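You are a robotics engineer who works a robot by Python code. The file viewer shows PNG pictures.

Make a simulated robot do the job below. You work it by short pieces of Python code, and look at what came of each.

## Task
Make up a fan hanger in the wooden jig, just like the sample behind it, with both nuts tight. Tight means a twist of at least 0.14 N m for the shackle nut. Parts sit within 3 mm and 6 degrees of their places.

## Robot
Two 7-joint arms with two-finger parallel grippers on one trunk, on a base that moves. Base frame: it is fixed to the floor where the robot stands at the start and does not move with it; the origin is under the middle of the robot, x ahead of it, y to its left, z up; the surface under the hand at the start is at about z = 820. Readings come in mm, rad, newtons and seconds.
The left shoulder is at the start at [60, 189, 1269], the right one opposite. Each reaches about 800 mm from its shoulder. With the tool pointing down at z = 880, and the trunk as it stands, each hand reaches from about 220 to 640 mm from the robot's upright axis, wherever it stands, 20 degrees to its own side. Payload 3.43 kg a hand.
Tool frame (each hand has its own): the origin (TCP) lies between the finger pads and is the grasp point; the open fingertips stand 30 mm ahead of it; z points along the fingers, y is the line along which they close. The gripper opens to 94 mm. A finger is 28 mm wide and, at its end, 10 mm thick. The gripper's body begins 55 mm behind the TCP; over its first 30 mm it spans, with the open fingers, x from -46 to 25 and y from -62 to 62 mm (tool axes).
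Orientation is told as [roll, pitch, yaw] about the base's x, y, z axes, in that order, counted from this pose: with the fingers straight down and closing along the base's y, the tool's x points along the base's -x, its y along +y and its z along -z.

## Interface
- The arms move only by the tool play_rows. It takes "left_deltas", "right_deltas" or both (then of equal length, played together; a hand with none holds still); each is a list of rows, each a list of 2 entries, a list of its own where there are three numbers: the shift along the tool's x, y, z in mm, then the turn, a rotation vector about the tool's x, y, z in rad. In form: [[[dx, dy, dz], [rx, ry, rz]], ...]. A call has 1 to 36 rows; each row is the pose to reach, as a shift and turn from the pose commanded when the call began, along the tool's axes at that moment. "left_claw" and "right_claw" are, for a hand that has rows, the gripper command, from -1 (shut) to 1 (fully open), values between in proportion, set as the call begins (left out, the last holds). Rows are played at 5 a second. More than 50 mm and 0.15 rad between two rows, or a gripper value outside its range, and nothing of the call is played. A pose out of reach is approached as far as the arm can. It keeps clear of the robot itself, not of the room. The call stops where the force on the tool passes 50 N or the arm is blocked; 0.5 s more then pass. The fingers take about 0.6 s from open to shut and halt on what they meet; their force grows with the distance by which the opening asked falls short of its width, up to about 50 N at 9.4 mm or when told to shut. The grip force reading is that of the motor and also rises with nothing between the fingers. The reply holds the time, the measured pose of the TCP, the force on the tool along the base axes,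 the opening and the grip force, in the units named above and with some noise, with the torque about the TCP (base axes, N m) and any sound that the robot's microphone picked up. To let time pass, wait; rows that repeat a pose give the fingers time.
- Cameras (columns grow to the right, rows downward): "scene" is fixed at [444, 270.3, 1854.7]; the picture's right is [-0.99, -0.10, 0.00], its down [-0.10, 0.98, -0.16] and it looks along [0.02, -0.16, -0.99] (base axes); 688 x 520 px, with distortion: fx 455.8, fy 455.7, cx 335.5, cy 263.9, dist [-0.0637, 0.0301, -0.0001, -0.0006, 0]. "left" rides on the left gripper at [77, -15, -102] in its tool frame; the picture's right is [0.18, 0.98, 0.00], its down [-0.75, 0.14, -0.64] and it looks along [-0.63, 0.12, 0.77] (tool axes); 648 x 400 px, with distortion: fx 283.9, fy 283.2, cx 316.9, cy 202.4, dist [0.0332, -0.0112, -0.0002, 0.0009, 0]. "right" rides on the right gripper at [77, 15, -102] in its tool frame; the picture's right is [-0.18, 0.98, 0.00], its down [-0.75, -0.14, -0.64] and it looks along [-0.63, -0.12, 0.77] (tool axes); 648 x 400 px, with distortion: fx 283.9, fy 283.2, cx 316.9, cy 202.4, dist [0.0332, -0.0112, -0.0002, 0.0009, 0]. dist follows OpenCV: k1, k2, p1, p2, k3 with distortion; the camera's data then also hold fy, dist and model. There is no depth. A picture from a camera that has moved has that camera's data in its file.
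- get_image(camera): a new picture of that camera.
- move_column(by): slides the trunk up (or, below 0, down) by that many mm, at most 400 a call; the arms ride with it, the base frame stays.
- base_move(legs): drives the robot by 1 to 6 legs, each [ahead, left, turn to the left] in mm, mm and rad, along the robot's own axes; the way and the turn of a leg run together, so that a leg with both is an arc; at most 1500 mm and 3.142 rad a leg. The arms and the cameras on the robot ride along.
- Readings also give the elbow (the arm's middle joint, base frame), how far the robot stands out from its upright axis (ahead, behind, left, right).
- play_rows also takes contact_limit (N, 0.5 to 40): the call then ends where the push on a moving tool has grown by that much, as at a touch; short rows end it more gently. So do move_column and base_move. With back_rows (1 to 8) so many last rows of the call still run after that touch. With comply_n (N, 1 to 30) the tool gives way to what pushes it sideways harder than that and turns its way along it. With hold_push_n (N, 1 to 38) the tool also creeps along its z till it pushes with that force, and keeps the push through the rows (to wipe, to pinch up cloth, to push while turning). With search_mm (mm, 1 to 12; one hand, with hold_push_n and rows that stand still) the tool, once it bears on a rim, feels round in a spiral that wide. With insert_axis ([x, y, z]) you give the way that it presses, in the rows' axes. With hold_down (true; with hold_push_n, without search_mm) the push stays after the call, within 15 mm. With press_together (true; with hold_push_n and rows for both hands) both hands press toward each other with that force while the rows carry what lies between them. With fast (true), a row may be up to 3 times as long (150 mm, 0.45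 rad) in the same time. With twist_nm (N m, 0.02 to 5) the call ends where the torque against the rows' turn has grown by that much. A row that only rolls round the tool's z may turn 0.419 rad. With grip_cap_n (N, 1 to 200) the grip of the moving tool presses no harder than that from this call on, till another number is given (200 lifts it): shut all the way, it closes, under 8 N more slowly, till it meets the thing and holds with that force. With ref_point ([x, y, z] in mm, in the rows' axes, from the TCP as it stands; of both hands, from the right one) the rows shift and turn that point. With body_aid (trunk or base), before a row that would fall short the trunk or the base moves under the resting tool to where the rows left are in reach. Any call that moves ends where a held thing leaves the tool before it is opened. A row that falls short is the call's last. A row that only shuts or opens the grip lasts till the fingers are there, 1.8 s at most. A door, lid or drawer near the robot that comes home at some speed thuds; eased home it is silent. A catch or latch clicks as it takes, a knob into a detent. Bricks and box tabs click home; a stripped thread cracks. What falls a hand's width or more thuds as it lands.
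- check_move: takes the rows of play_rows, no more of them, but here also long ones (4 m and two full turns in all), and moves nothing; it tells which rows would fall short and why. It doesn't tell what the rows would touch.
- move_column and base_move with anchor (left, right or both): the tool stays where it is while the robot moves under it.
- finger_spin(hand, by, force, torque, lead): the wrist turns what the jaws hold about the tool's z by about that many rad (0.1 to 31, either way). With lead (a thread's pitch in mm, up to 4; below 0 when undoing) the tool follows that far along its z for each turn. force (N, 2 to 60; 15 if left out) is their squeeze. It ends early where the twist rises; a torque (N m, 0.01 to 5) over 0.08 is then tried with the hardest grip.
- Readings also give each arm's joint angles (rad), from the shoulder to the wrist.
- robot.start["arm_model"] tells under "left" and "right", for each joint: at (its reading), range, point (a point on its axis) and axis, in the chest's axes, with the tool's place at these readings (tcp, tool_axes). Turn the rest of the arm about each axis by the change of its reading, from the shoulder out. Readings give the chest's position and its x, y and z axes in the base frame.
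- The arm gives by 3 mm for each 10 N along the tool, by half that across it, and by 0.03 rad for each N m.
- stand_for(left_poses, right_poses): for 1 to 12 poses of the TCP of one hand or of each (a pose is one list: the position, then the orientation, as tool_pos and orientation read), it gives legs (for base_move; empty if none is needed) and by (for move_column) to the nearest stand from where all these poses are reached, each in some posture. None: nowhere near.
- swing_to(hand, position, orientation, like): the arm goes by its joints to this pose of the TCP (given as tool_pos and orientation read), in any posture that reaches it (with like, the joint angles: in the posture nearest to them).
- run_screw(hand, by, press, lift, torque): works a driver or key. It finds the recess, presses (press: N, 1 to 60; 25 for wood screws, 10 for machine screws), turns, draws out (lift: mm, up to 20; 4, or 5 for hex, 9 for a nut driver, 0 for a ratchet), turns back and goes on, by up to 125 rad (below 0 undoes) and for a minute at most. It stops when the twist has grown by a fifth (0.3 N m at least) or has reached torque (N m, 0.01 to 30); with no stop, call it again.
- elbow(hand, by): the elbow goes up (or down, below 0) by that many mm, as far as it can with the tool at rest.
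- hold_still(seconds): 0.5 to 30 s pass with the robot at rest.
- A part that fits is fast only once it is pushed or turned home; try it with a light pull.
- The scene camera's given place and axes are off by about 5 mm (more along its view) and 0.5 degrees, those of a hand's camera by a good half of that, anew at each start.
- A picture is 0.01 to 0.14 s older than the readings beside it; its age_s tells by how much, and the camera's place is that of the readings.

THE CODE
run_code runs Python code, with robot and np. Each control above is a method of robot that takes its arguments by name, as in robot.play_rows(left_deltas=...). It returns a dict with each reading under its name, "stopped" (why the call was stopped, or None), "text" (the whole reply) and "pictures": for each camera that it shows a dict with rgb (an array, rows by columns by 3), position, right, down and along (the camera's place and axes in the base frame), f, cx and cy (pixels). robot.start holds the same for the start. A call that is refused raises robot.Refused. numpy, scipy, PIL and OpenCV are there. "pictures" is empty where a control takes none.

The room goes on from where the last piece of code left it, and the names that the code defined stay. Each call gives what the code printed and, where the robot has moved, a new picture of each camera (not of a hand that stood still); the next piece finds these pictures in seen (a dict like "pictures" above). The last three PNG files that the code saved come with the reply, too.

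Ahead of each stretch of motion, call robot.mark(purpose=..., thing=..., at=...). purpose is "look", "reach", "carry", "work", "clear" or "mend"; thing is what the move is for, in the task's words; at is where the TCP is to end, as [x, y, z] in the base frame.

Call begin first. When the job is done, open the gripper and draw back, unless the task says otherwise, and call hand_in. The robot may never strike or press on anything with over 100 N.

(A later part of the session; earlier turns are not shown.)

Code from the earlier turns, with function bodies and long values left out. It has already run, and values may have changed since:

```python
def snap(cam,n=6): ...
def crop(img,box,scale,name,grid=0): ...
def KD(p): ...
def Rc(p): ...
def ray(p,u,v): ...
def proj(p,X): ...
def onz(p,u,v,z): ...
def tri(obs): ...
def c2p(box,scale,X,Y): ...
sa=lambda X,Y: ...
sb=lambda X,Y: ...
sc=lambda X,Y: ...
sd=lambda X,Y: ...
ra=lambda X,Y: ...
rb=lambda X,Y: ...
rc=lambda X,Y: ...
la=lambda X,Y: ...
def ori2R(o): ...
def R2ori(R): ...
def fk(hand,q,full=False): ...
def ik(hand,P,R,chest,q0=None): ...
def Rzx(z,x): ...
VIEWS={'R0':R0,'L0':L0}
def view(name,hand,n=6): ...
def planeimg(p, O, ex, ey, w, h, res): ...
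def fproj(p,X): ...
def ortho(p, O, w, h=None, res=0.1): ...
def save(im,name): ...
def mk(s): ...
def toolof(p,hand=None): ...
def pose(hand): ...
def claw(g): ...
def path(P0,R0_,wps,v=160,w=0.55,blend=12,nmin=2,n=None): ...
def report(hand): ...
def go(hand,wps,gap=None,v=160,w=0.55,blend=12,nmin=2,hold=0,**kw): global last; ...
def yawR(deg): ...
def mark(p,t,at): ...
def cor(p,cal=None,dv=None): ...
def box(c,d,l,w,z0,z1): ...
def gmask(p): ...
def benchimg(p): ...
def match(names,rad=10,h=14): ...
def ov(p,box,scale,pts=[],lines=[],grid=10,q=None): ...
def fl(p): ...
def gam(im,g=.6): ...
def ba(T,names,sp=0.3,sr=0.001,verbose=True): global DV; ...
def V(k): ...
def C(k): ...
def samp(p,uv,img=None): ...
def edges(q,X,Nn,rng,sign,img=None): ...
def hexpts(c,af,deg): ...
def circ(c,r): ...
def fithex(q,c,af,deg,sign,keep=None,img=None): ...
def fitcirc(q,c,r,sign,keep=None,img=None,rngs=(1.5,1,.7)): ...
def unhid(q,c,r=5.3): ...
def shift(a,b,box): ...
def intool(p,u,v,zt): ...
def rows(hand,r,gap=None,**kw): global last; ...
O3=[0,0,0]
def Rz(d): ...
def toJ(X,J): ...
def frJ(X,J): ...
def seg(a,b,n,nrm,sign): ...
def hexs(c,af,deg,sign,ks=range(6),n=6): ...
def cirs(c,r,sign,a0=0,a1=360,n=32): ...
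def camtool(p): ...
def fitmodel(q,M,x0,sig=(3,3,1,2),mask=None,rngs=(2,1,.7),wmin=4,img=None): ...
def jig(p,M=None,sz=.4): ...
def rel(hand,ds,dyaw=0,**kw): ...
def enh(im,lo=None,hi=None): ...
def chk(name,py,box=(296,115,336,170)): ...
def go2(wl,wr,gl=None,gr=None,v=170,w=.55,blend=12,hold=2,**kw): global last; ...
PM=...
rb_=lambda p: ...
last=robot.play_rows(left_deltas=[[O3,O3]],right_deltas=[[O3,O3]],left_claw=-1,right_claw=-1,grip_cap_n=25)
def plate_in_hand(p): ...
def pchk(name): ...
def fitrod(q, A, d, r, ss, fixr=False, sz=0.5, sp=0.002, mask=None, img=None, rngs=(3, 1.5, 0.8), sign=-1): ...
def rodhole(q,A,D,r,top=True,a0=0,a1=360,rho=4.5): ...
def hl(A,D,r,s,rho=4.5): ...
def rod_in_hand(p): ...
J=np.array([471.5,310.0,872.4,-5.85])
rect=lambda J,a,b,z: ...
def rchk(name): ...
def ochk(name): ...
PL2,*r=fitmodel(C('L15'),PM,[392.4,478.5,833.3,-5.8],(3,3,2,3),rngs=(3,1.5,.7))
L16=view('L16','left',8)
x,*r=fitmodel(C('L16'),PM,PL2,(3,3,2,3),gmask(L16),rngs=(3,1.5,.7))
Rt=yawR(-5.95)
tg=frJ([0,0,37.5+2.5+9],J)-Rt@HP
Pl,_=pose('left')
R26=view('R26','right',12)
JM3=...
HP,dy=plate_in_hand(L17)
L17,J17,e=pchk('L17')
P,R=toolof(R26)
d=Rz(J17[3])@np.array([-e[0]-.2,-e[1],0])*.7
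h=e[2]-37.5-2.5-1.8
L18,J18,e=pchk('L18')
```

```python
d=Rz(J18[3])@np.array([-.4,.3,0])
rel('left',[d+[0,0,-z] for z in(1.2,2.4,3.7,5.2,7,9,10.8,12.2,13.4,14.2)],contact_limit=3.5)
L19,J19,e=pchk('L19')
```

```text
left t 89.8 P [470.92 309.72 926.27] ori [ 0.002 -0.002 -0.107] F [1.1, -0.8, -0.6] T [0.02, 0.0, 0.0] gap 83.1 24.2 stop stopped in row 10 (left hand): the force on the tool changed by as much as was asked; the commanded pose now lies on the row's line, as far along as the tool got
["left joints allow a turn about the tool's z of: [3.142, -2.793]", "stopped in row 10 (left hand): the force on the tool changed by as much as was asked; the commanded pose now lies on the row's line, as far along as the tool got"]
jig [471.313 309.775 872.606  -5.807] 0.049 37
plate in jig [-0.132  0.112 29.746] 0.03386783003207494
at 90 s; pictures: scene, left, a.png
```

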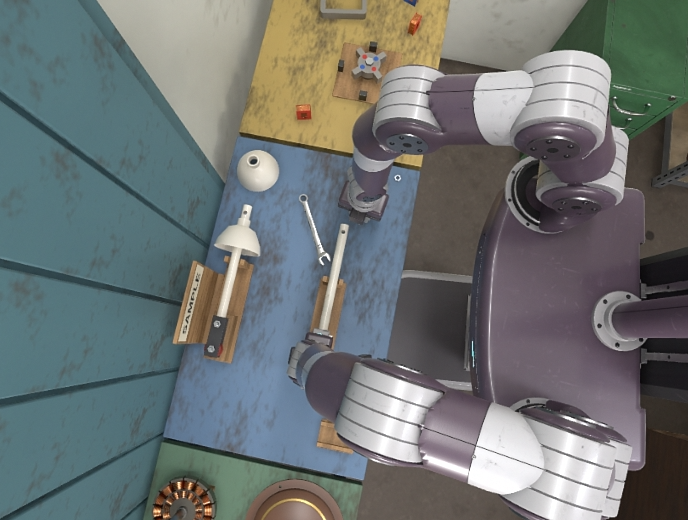

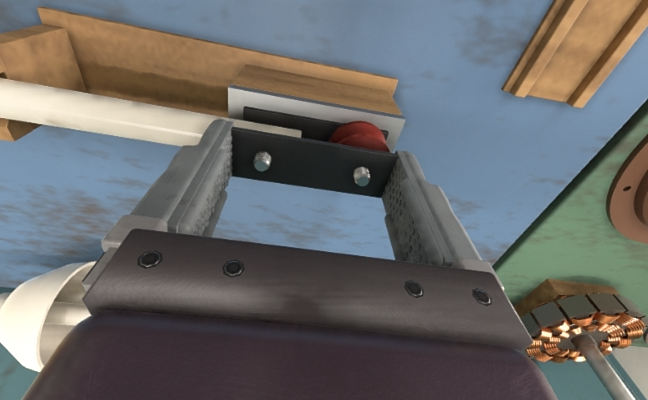

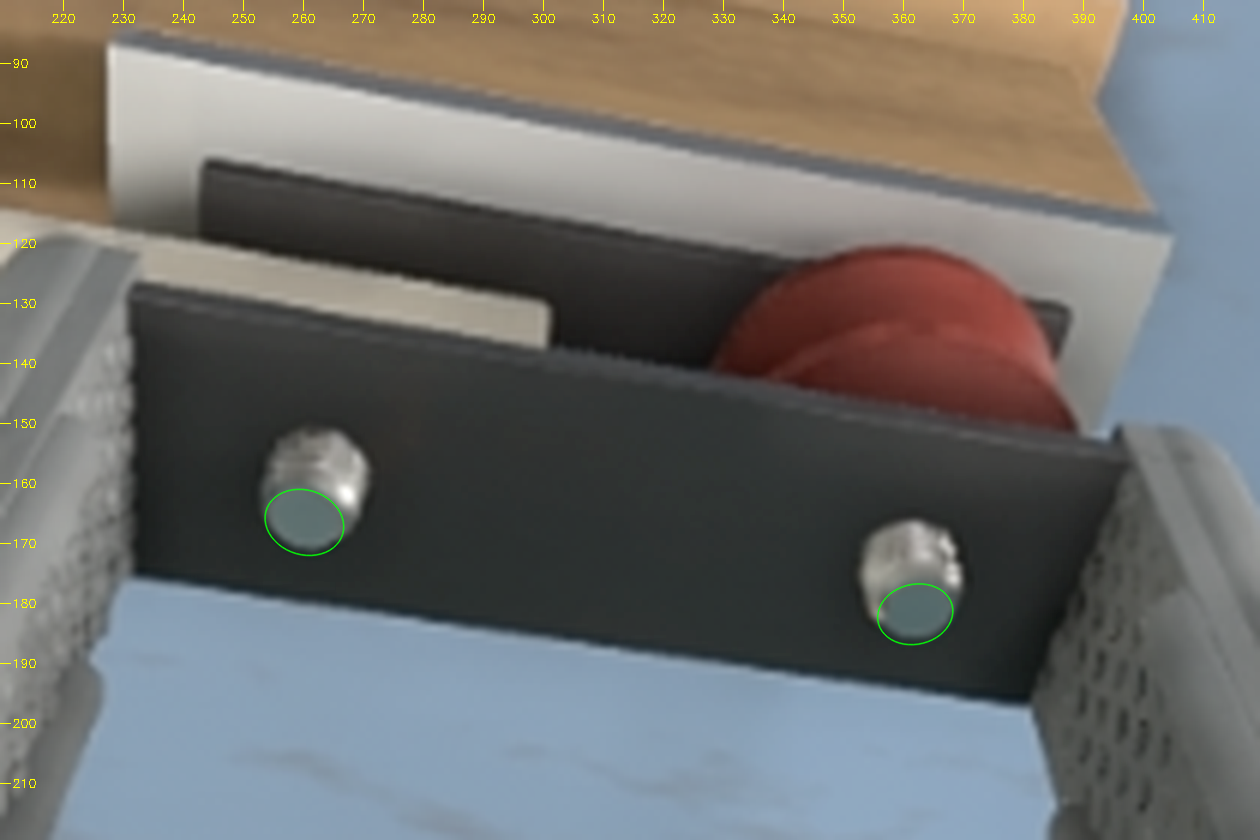

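```python
mark('clear','top shackle plate',[450,580,1020])
rows('left',[[[0,0,-.6],O3]],gap=94)
L20=view('L20','left',6)
P,R=pose('left')
go('left',[(P+[0,0,50],R),([450,580,1020],yawR(-25))],v=180,blend=12)
mark('reach','first nut',[406.5,-19.7,851])
rows('right',[[[0,.8,1.2],O3],[[0,1.5,2.4],O3],[[0,1.5,3.2],O3],[[0,1.5,3.4],O3],[[0,1.5,3.4],O3]],contact_limit=3)
def nutin(name,zt=None):
    p=view(name,'right',14);P,R=toolof(p);zt=zt or P[2]-826;q=camtool(p);h=fithex(q,np.array([0,0,zt]),13,0,0,keep=lambda X:X[:,1]<5.5);f=fitcirc(q,np.r_[h[0][:2],zt],4,1)
    print('zt',round(zt,2),h,f);l,pt=fl(p);save(enh(ov(p,(285,120,350,195),12,pt,[P+hexpts(np.r_[h[0][:2],zt],13,h[0][3])@R.T]),10,170),'a.png');return p
R27=nutin('R27')
save(gam(ov(L20,(210,80,420,220),5),.8),'b.png')
```

```text
left t 90.3 P [470.73 310.26 926.51] ori [ 0.002 -0.001 -0.107] F [-0.2, -0.2, 0.3] T [0.0, 0.0, 0.03] gap 94.0 0.1 stop None
["left joints allow a turn about the tool's z of: [3.142, -2.793]"]
left t 92.9 P [ 448.11  581.21 1018.25] ori [-0.005 -0.002 -0.437] F [-0.4, -0.1, 0.1] T [-0.01, 0.02, 0.02] gap 94.0 0.0 stop None
["left joints allow a turn about the tool's z of: [1.92, -3.84]"]
right t 94.1 P [405.68 -18.1  852.3 ] ori [-0.002  0.004  1.316] F [0.6, -0.6, -0.1] T [0.02, -0.01, 0.01] gap 22.2 0.1 stop None
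["right joints allow a turn about the tool's z of: [6.283, -4.363]"]
zt 26.3 (array([ 1.018,  0.427, 13.116,  0.722]), 0.05, 35) (array([1.047, 0.438, 4.149]), 0.046, 48)
at 94 s; pictures: scene, left, a.png, b.png
```

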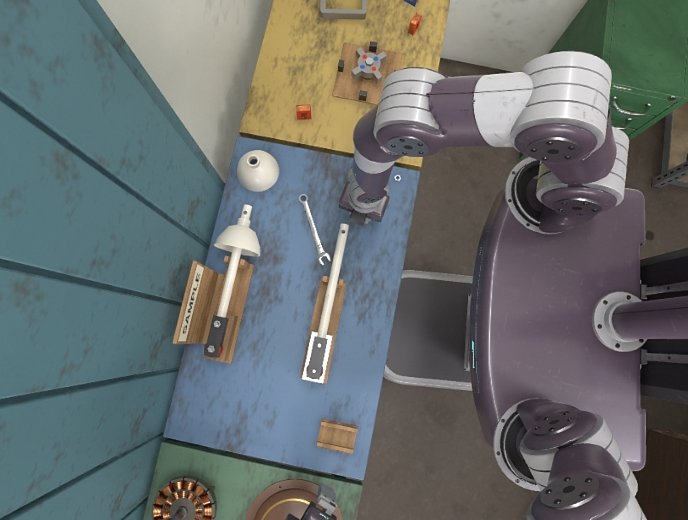

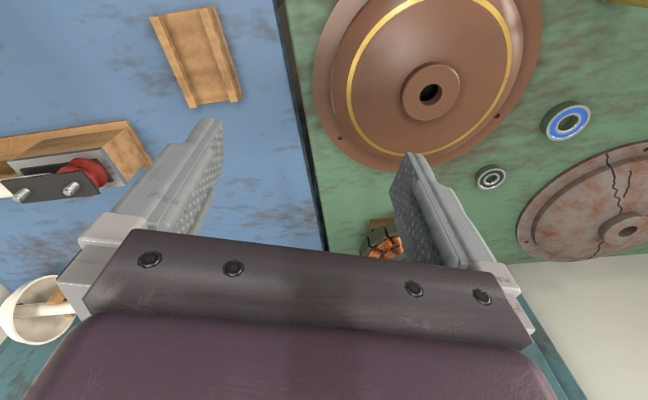

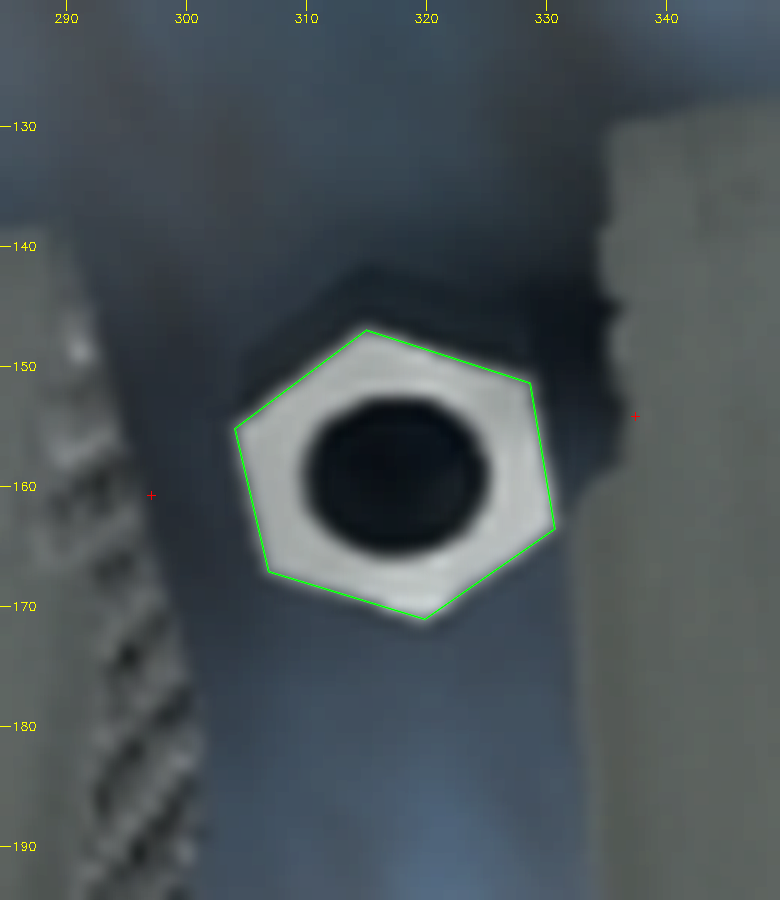

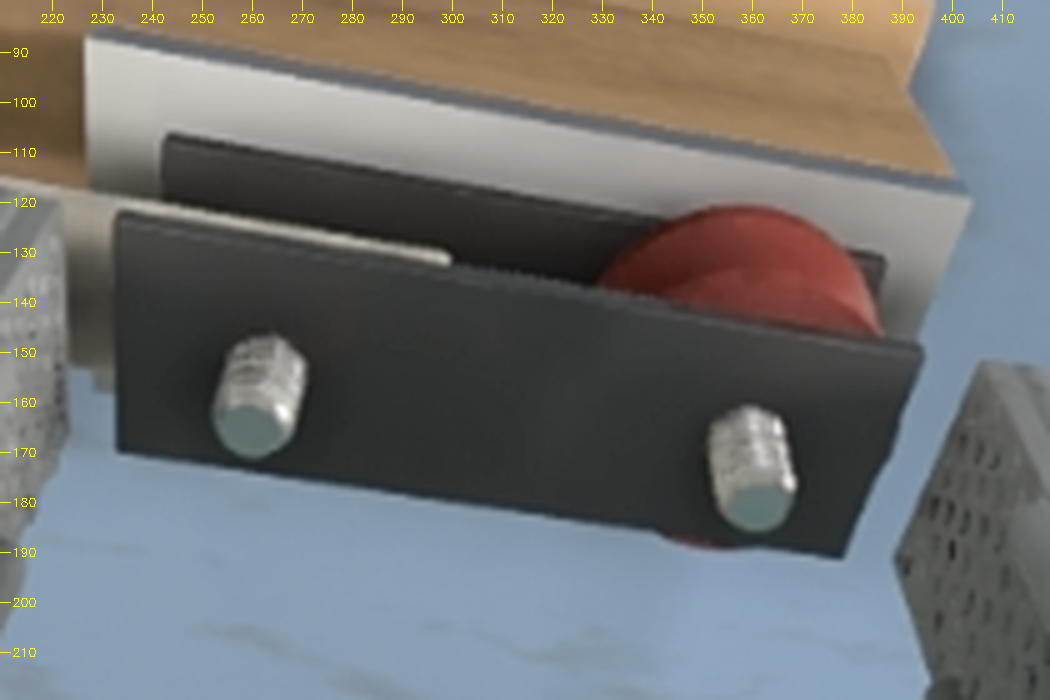

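```python
rows('right',[[[.8,.2,1.1],O3]]*3)
R28=nutin('R28')
```

```text
right t 94.8 P [406.23 -20.14 851.06] ori [-0.001  0.006  1.313] F [-0.5, -0.2, 0.4] T [0.01, 0.0, -0.01] gap 22.2 0.1 stop None
["right joints allow a turn about the tool's z of: [6.283, -4.363]"]
zt 25.06 (array([ 0.067,  0.574, 13.209,  0.424]), 0.043, 34) (array([0.104, 0.553, 4.167]), 0.003, 48)
at 95 s; pictures: scene, a.png
```

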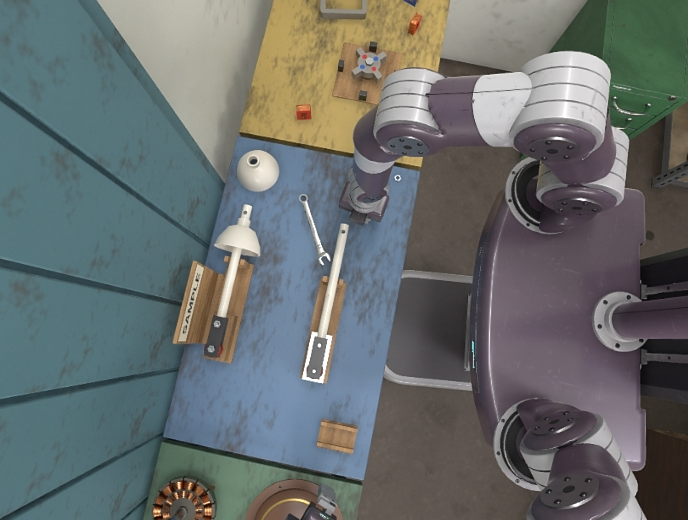

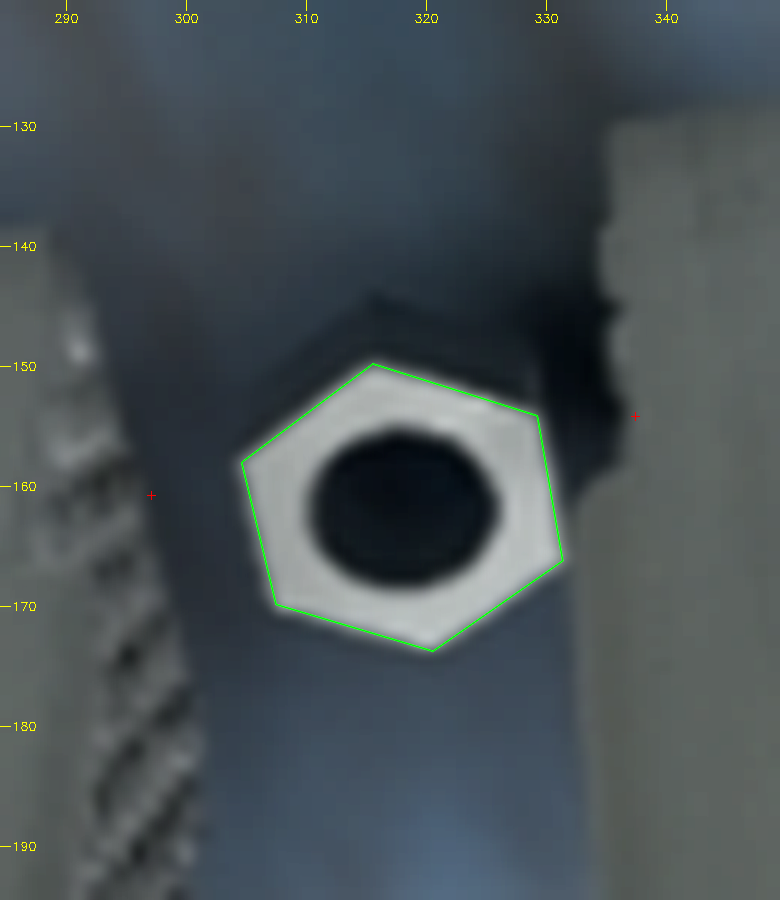

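```python
rows('right',[[O3,O3]],gap=0,grip_cap_n=25)
assert 11<last['right_finger_gap']<13.5
R29=nutin('R29',24.8)
HN=np.array([.2,0,31.4]);Rt=yawR(174.15);tg=frJ([0,-26,37.3+16],J)-Rt@HN
mark('carry','first nut',tg-[0,0,17])
P,R=pose('right')
go('right',[(P+[0,0,45],yawR(79)),(P+[10,40,112],yawR(100)),(tg+[0,-8,16],yawR(171)),(tg,Rt)],v=160,w=.55,blend=12,hold=3)
R30=nutin('R30',24.8)
save(gam(ov(R30,(200,50,400,210),6,[],[rect(J,22.1,50.1,0),rect(J,14,42,24.5),circ(frJ([0,26,37.3],J),3),circ(frJ([0,-26,37.3],J),3)]),.8),'b.png')
```

```text
right t 96.1 P [406.32 -19.24 849.89] ori [-0.006  0.005  1.316] F [0.2, -0.8, 0.7] T [-0.01, -0.02, 0.01] gap 12.2 18.1 stop None
["right joints allow a turn about the tool's z of: [6.283, -4.363]"]
zt 24.8 (array([-0.32 , -0.007, 13.137,  0.323]), 0.054, 35) (array([-0.323,  0.06 ,  4.183]), 0.053, 48)
right t 101.6 P [466.63 285.41 957.17] ori [-0.004 -0.007  3.036] F [-0.8, 0.5, 0.2] T [0.03, -0.01, 0.0] gap 12.1 24.6 stop None
["right joints allow a turn about the tool's z of: [5.236, -0.524]"]
zt 24.8 (array([-0.269, -0.015, 13.025, -0.725]), 0.13, 35) (array([-0.082, -0.167,  3.203]), 0.208, 42)
at 102 s; pictures: scene, right, a.png, b.png
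```

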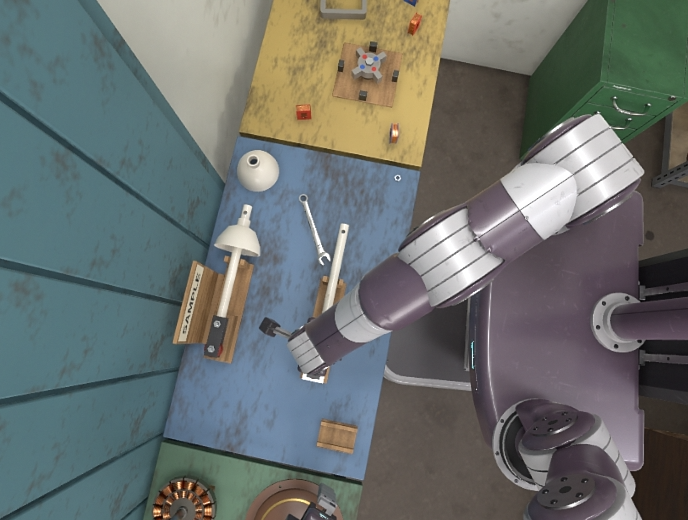

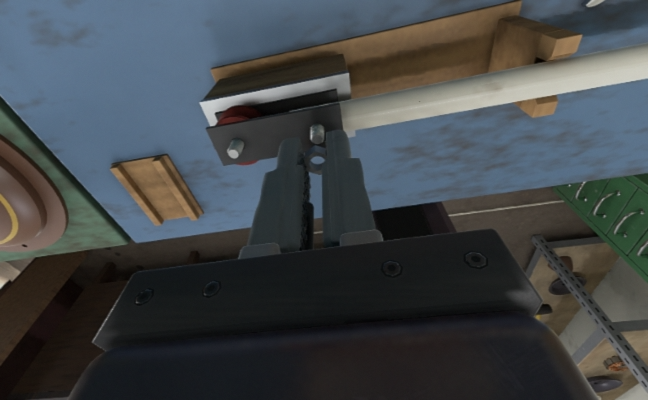

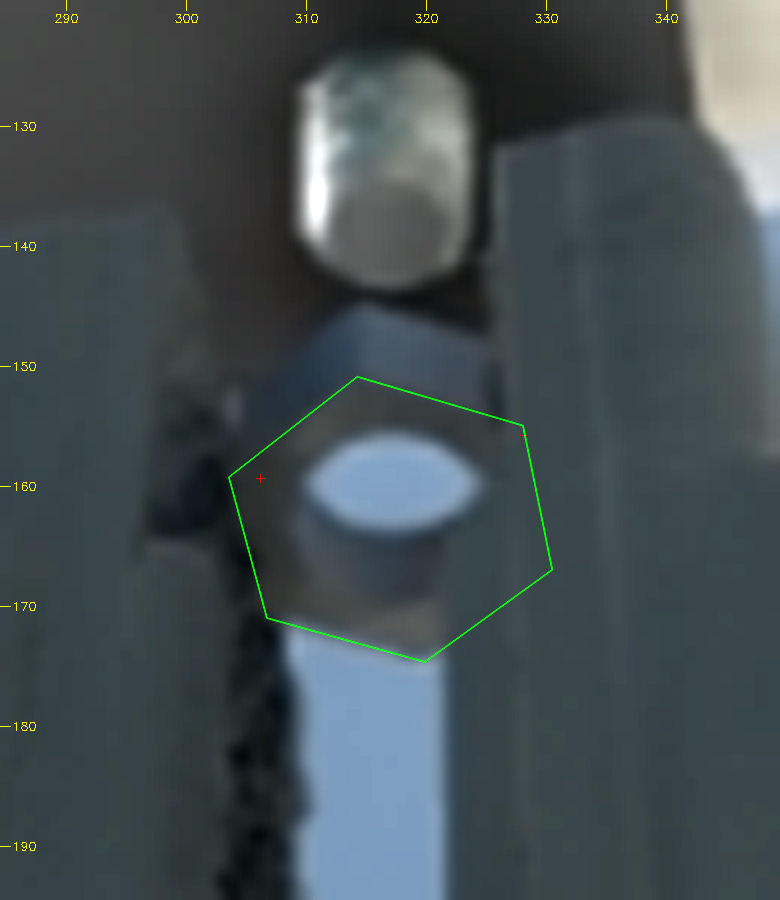

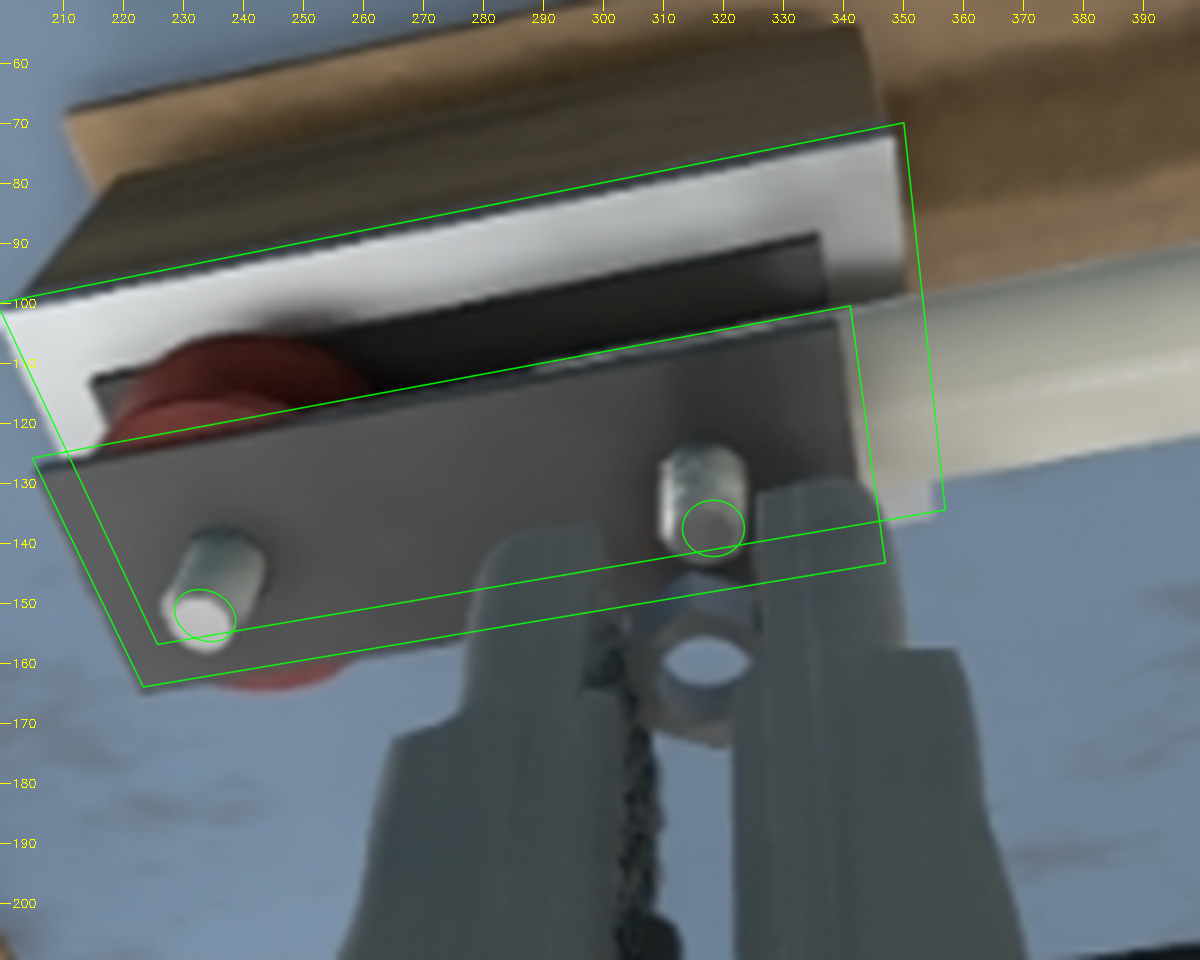

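```python
HN=np.array([-.25,0,31.3])
JMn=[seg([22.1,-46,0],[22.1,46,0],24,[1,0,0],-1),seg([12,-50.1,0],[21,-50.1,0],8,[0,-1,0],-1),seg([12,50.1,0],[21,50.1,0],8,[0,1,0],-1)]
def nchk(name,py):
    p=view(name,'right',12) if name not in VIEWS else VIEWS[name];x,r,n=fitmodel(cor(p),JMn,J,(3,3,1,2),gmask(p),rngs=(3,1.5,.7));print('jig',x,r,n)
    P,R=toolof(p);e=toJ(P+R@HN,x)-[0,py,0];print('nut in jig',e)
    save(gam(ov(p,(190,60,440,210),5.5,[],[rect(x,22.1,50.1,0),circ(frJ([0,26,37.3],x),3),circ(frJ([0,-26,37.3],x),3)]),.7),'a.png');return p,x,e
p,Jn,e=nchk('R30',-26)
for s in(-1,1):
    f=fitcirc(cor(p),frJ([0,s*26,37.3],Jn),3,0,rngs=(.8,.6));print(f,toJ(np.r_[f[0][:2],910],Jn))
print(toJ(onz(cor(p),316.6,139,Jn[2]+37.3),Jn))
P,R=pose('right');Rt=ori2R([-.001,-.002,np.radians(174.1)])
tg=frJ([e[0]*.25,-26+e[1]*.25,37.3+2.5],Jn)-Rt@HN
go('right',[(tg,Rt)],v=20,hold=3)
p,Jn,e=nchk('R31',-26)
```

```text
jig [470.268 311.293 871.669  -5.833] 0.052 40
nut in jig [-1.446  0.007 54.204]
(array([467.751, 285.411,   3.017]), 0.095, 48) [  0.126 -26.003  38.331]
(array([472.942, 337.151,   3.037]), 0.05, 48) [ 0.032 25.996 38.331]
[  0.239 -25.929  37.3  ]
right t 103.1 P [468.13 282.33 944.02] ori [-0.003 -0.001  3.043] F [0.0, 0.8, 0.6] T [0.04, 0.01, -0.02] gap 12.1 25.0 stop None
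["right joints allow a turn about the tool's z of: [5.236, -0.524]"]
jig [471.168 309.629 872.698  -5.922] 0.047 40
nut in jig [-0.483 -1.372 40.018]
at 103 s; pictures: scene, right, a.png
```

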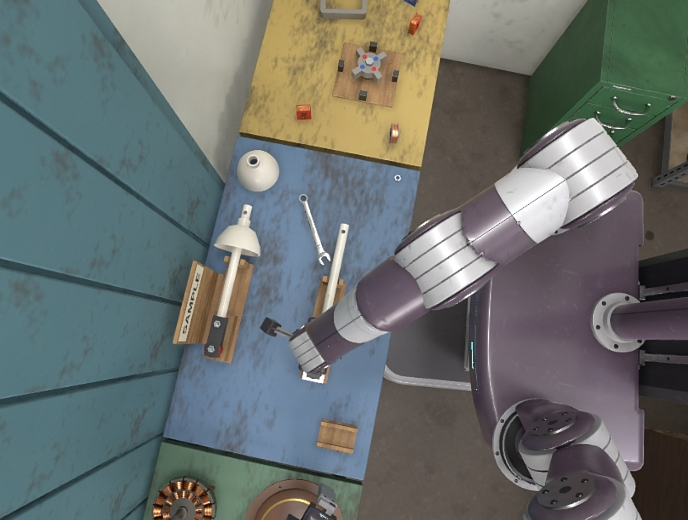

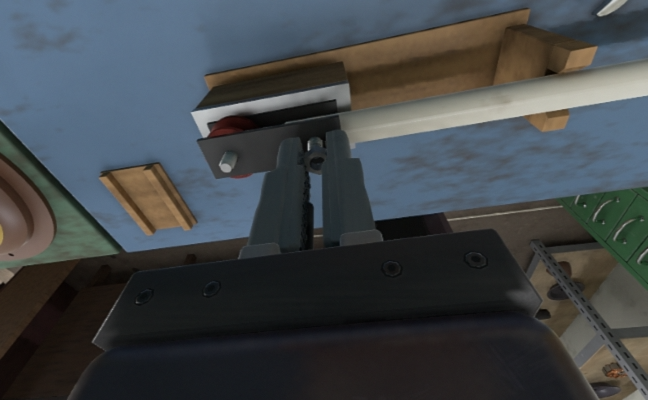

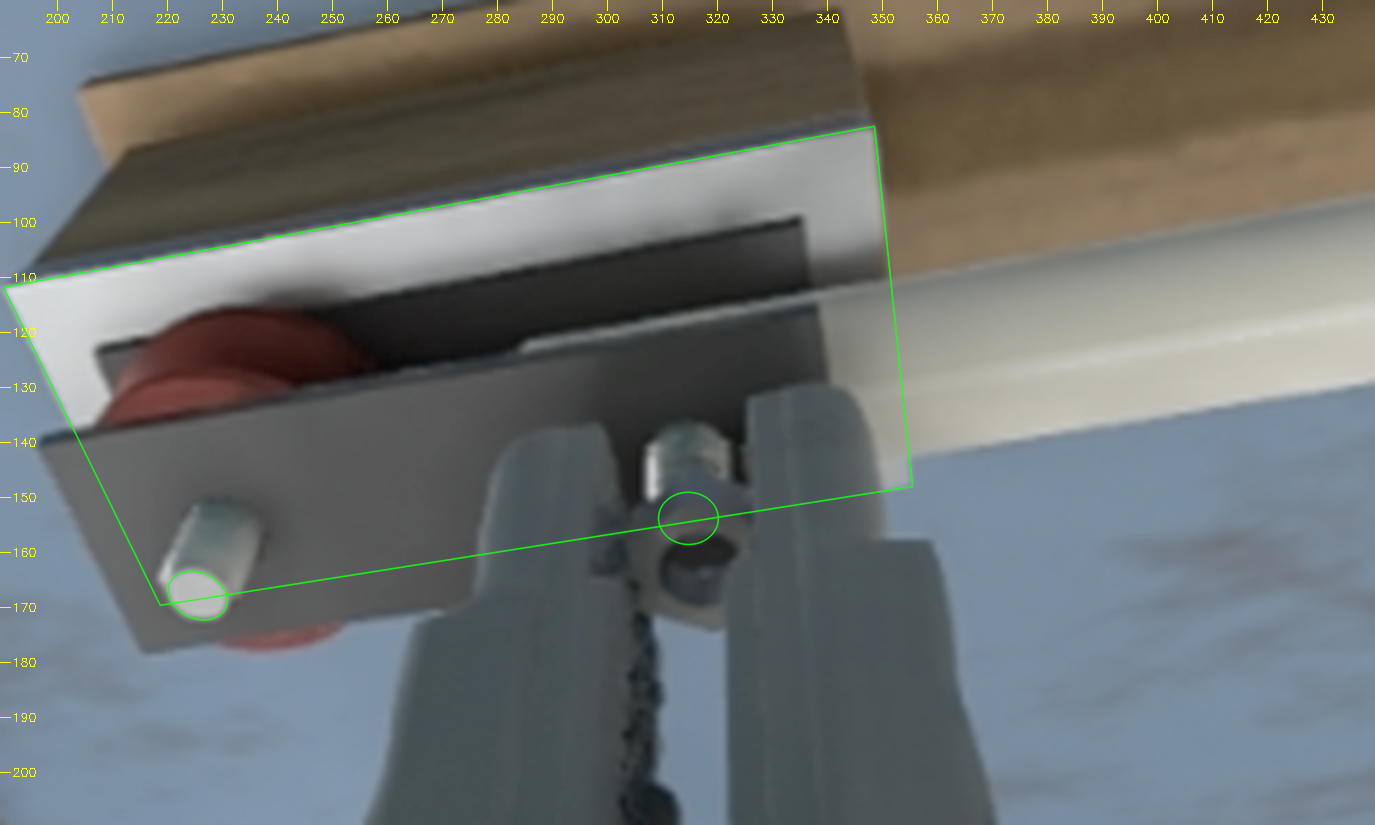

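```python
d=Rz(Jn[3])@np.array([.55,.8,0])
rel('right',[d+[0,0,-z] for z in(.4,1,1.7,2.5,3.3,4.1,4.9,5.7,6.5,7.3,8.1,8.9)],contact_limit=3)
p,Jn,e=nchk('R32',-26)
```

```text
right t 105.9 P [469.63 283.99 935.58] ori [-0.004 -0.002  3.045] F [0.0, 0.3, 0.0] T [-0.04, 0.0, 0.02] gap 12.1 24.5 stop None
["right joints allow a turn about the tool's z of: [5.236, -0.524]"]
jig [471.895 310.183 873.328  -5.831] 0.054 40
nut in jig [ 0.103 -0.177 30.957]
at 106 s; pictures: scene, right, a.png
```

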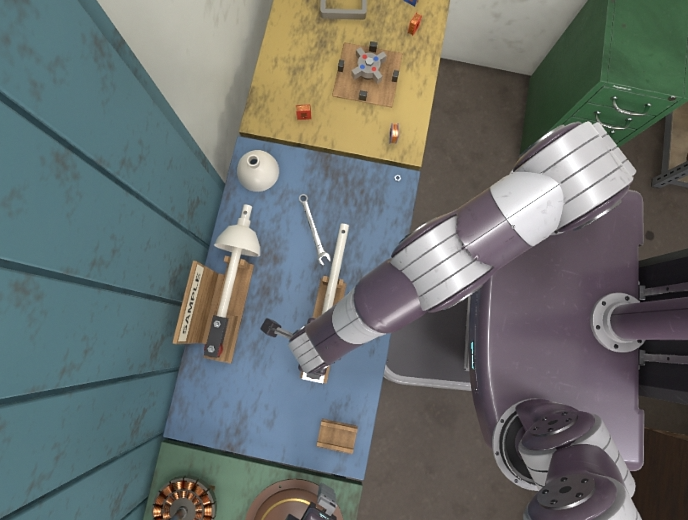

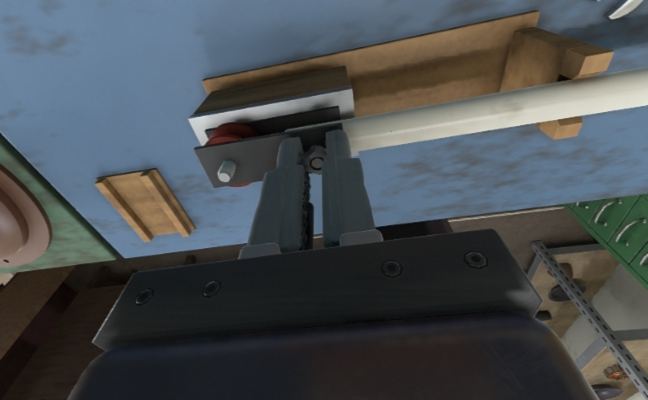

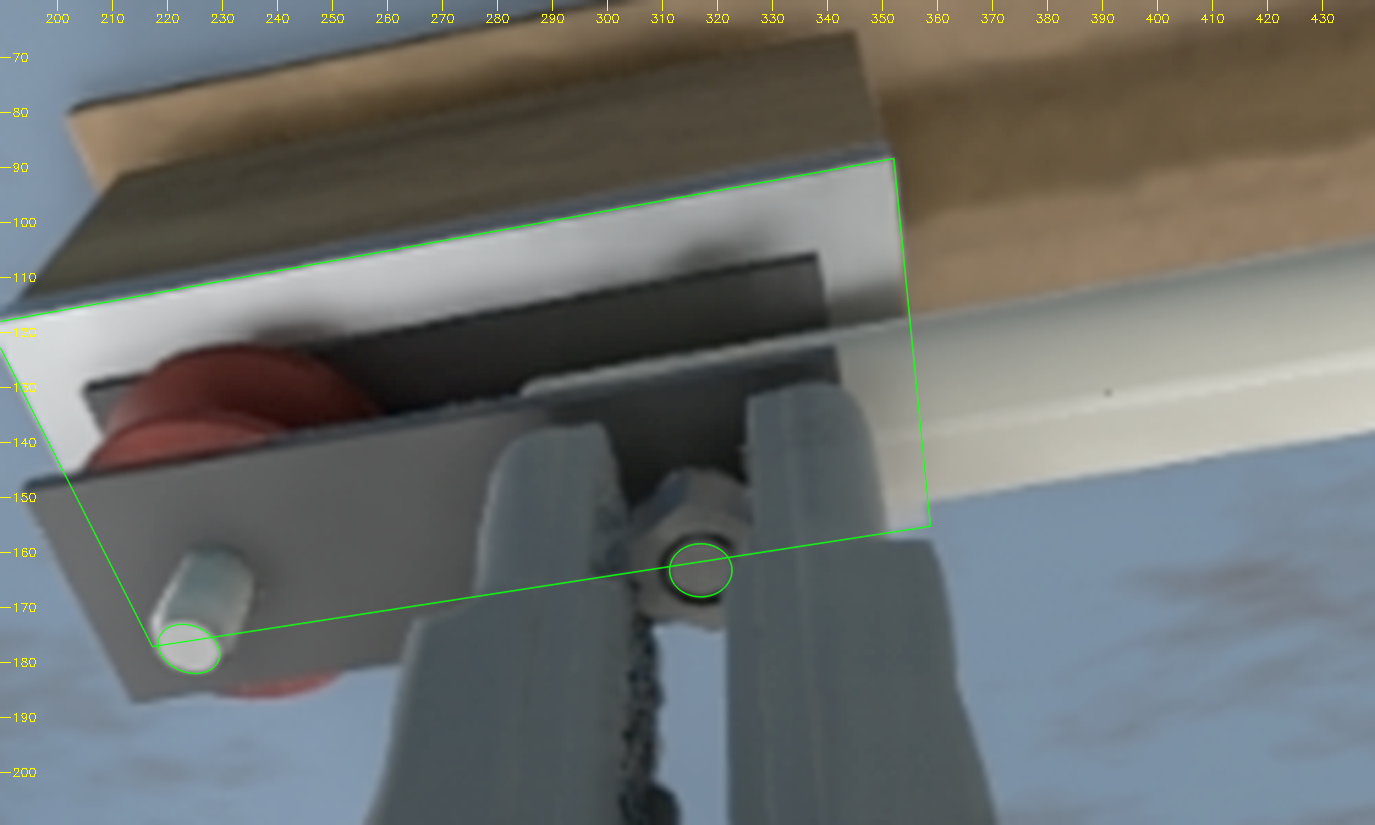

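```python
rel('right',[[0,0,-z] for z in(.8,1.6,2.4,3.2,4,4.8,5.6,6.4,7.2,8)],contact_limit=3)
p,Jn,e=nchk('R33',-26)
PT=[seg([14,-38,-2],[14,38,-2],16,[1,0,0],0),seg([-14,10,0],[-14,38,0],10,[-1,0,0],0),seg([-11,42,0],[11,42,0],8,[0,1,0],1),seg([8,-42,0],[13,-42,0],5,[0,-1,0],1)]
x,*r=fitmodel(C('L20'),PM,J+[0,0,24.5,0],(3,3,2,3),rngs=(2,1,.7));print(x,r,toJ(x[:3],jig(L20,JM3,sz=1)))
```

```text
right t 107.3 P [469.67 283.18 933.46] ori [-0.001 -0.001  3.042] F [-0.2, 0.2, -0.7] T [-0.02, 0.01, 0.0] gap 12.1 23.9 stop stopped in row 5 (right hand): the force on the tool changed by as much as was asked; the commanded pose now lies on the row's line, as far along as the tool got
["right joints allow a turn about the tool's z of: [5.236, -0.524]", "stopped in row 5 (right hand): the force on the tool changed by as much as was asked; the commanded pose now lies on the row's line, as far along as the tool got"]
jig [471.773 309.337 872.277  -5.999] 0.046 40
nut in jig [ 0.369 -0.202 29.883]
jig [471.285 309.742 872.709  -5.836] 0.048 36
[471.086 309.998 896.983  -6.021] [0.087, 44] [-0.223  0.234 24.274]
at 107 s; pictures: scene, a.png
```

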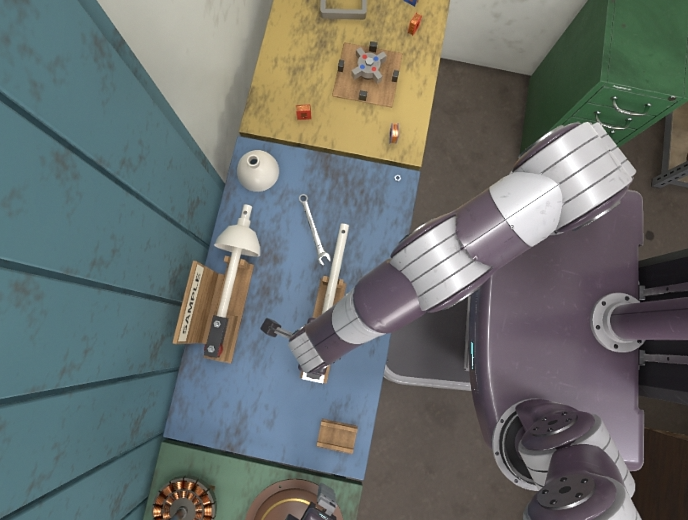

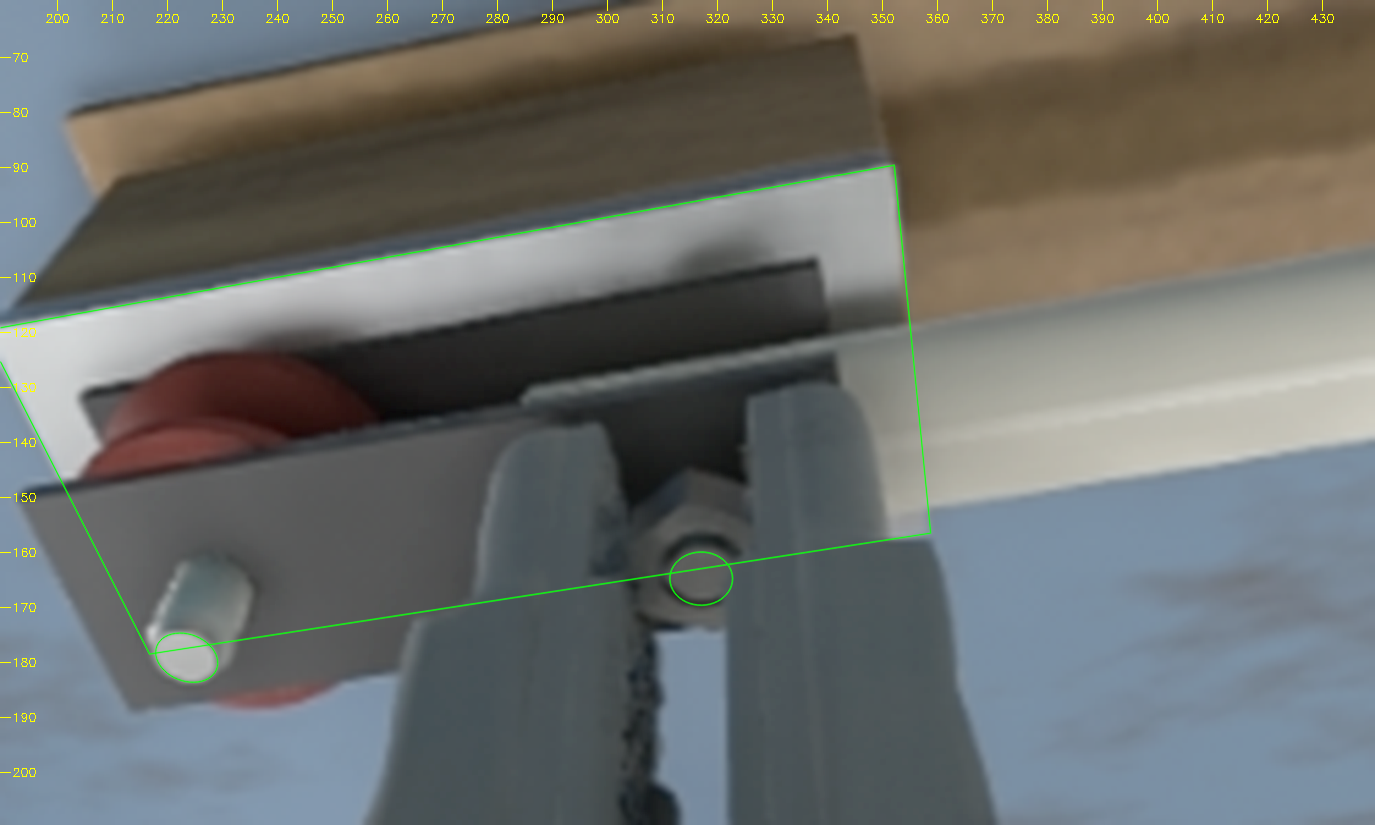

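```python
mark('work','first nut',[469.5,283.7,928])
rows('right',[[O3,[0,0,a]] for a in np.r_[.15,.45,np.linspace(.83,4.95,12),5.1]],hold_push_n=3,twist_nm=0.12)
print(last['text'])
R34=view('R34','right',10);L21=view('L21','left',10)
save(gam(ov(R34,(240,60,420,210),6),.7),'a.png');crop(L21['rgb'],(0,120,130,230),8,'b.png')
```

```text
right t 110.8 P [468.98 284.65 932.79] ori [ 0.     0.003 -2.061] F [0.3, 0.1, 3.2] T [0.03, 0.08, -0.01] gap 12.1 24.2 stop None
["right joints allow a turn about the tool's z of: [0.175, -5.585]"]
time_s: 110.8
left_tool_pos: [450.4, 581.9, 1017.6]
left_orientation: [-0.005, -0.001, -0.437]
left_ft_force: [-0.5, 0.1, 0.5]
left_ft_torque: [0.0, -0.01, 0.0]
left_finger_gap: 94.0
left_grip_force: 0.0
left_joint angles: [0.545, 0.445, 0.653, 1.606, 0.009, 0.44, -0.986]
left_elbow: [324.3, 506.5, 1454.6]
right_tool_pos: [469.0, 285.1, 933.3]
right_orientation: [0.002, 0.005, -2.06]
right_ft_force: [0.3, 0.1, 3.2]
right_ft_torque: [0.03, 0.08, -0.01]
right_finger_gap: 12.1
right_grip_force: 24.2
right_joint angles: [-0.677, 0.717, 0.869, 1.009, 0.0, 0.541, 2.733]
right_elbow: [336.4, 175.4, 1350.2]
right joints allow a turn about the tool's z of: [0.175, -5.585]
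trunk travel left (down, up): [-842.0, 148.0]
robot x, y, heading: [71.7, 198.4, -0.006]
stands out: [473.0, 251.0, 445.0, 279.0]
chest position: [70.6, 202.7, 1270.5]
chest axes: [[1.0, -0.003, -0.0012], [0.003, 1.0, -0.0015], [0.0012, 0.0015, 1.0]]
at 111 s; pictures: scene, right, a.png, b.png
```

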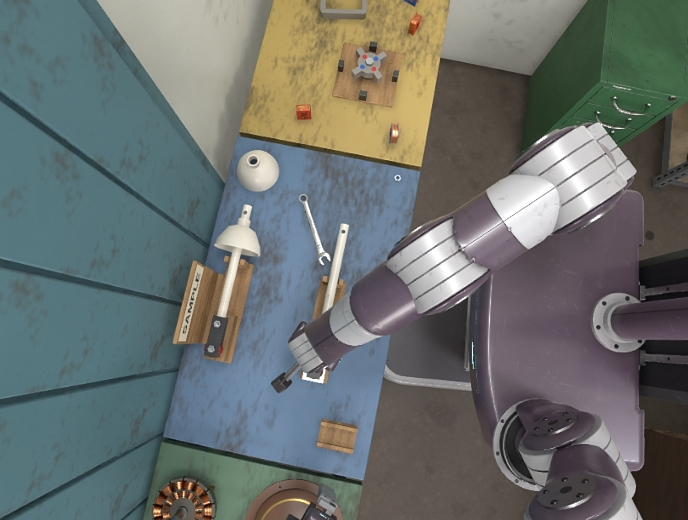

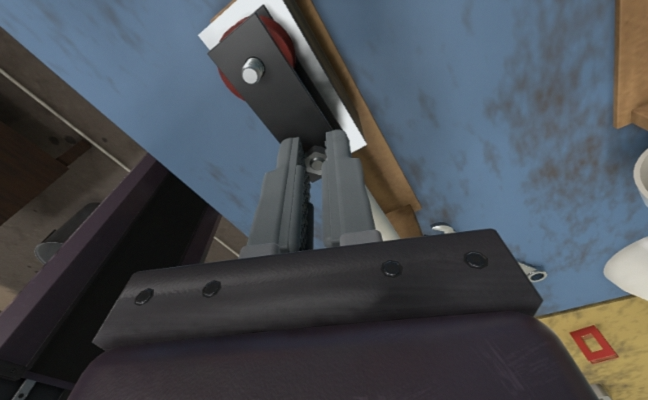

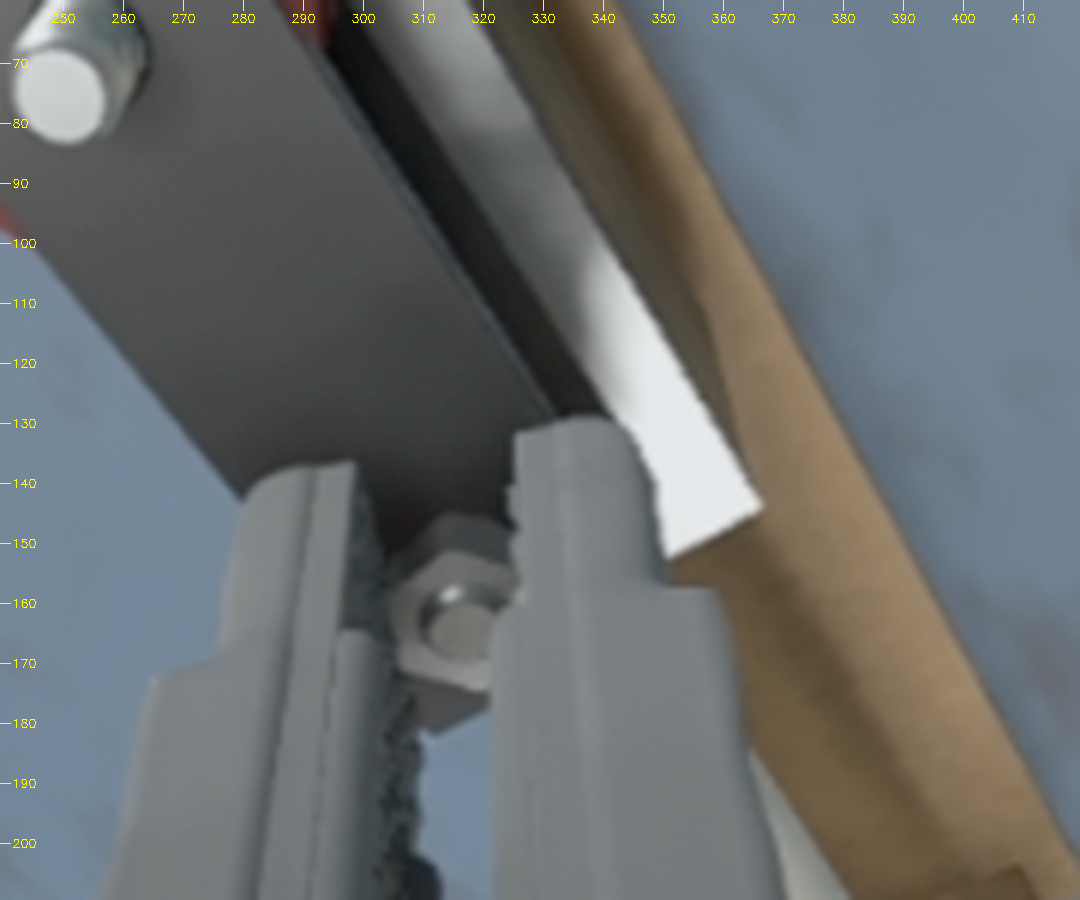

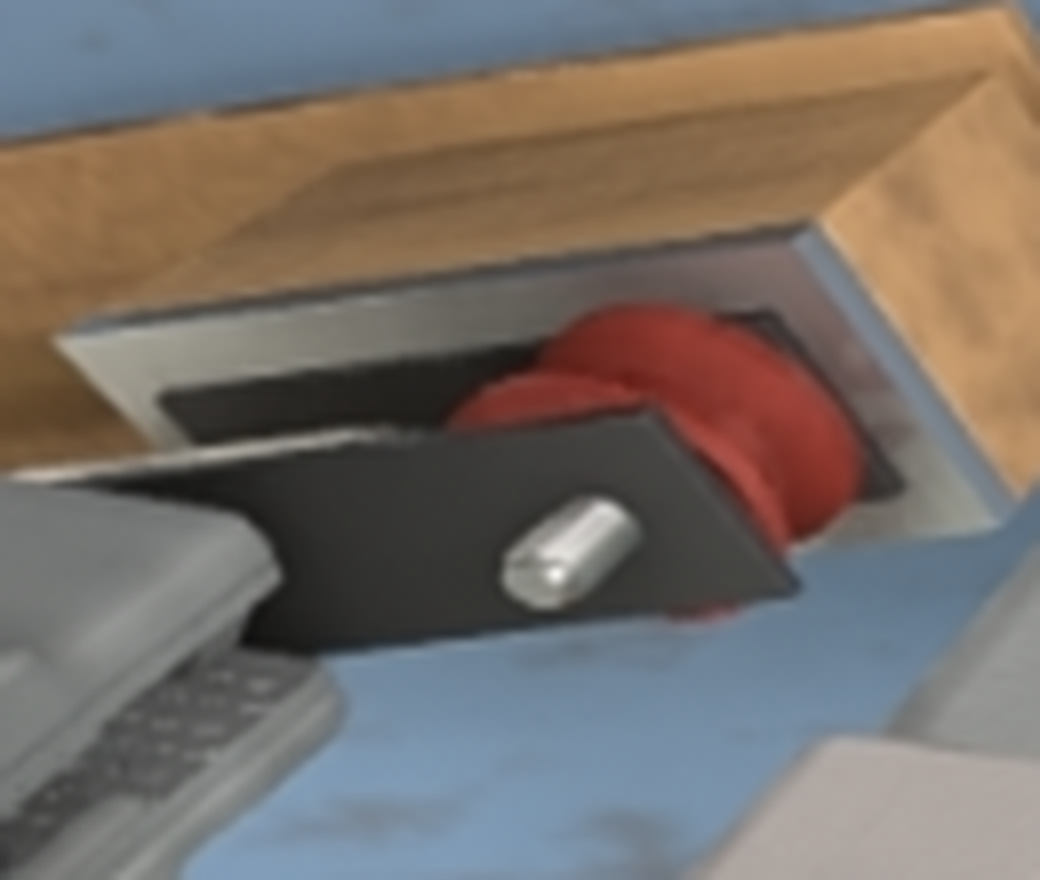

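```python
last=robot.finger_spin(hand='right',by=12.5,force=15,torque=0.25,lead=1.25);report('right')
R35=view('R35','right',12)
save(np.hstack([enh(crop(p['rgb'],(295,135,340,185),10,None)) for p in(VIEWS['R33'],R34,R35)]),'a.png')
```

```text
right t 143.6 P [469.49 283.66 929.87] ori [-0.007  0.004  1.131] F [-0.2, 0.7, -0.8] T [-0.01, 0.03, 0.0] gap 21.4 0.2 stop None
['fingers rolled: 12.497', 'strokes: 6']
at 144 s; pictures: scene, right, a.png
```

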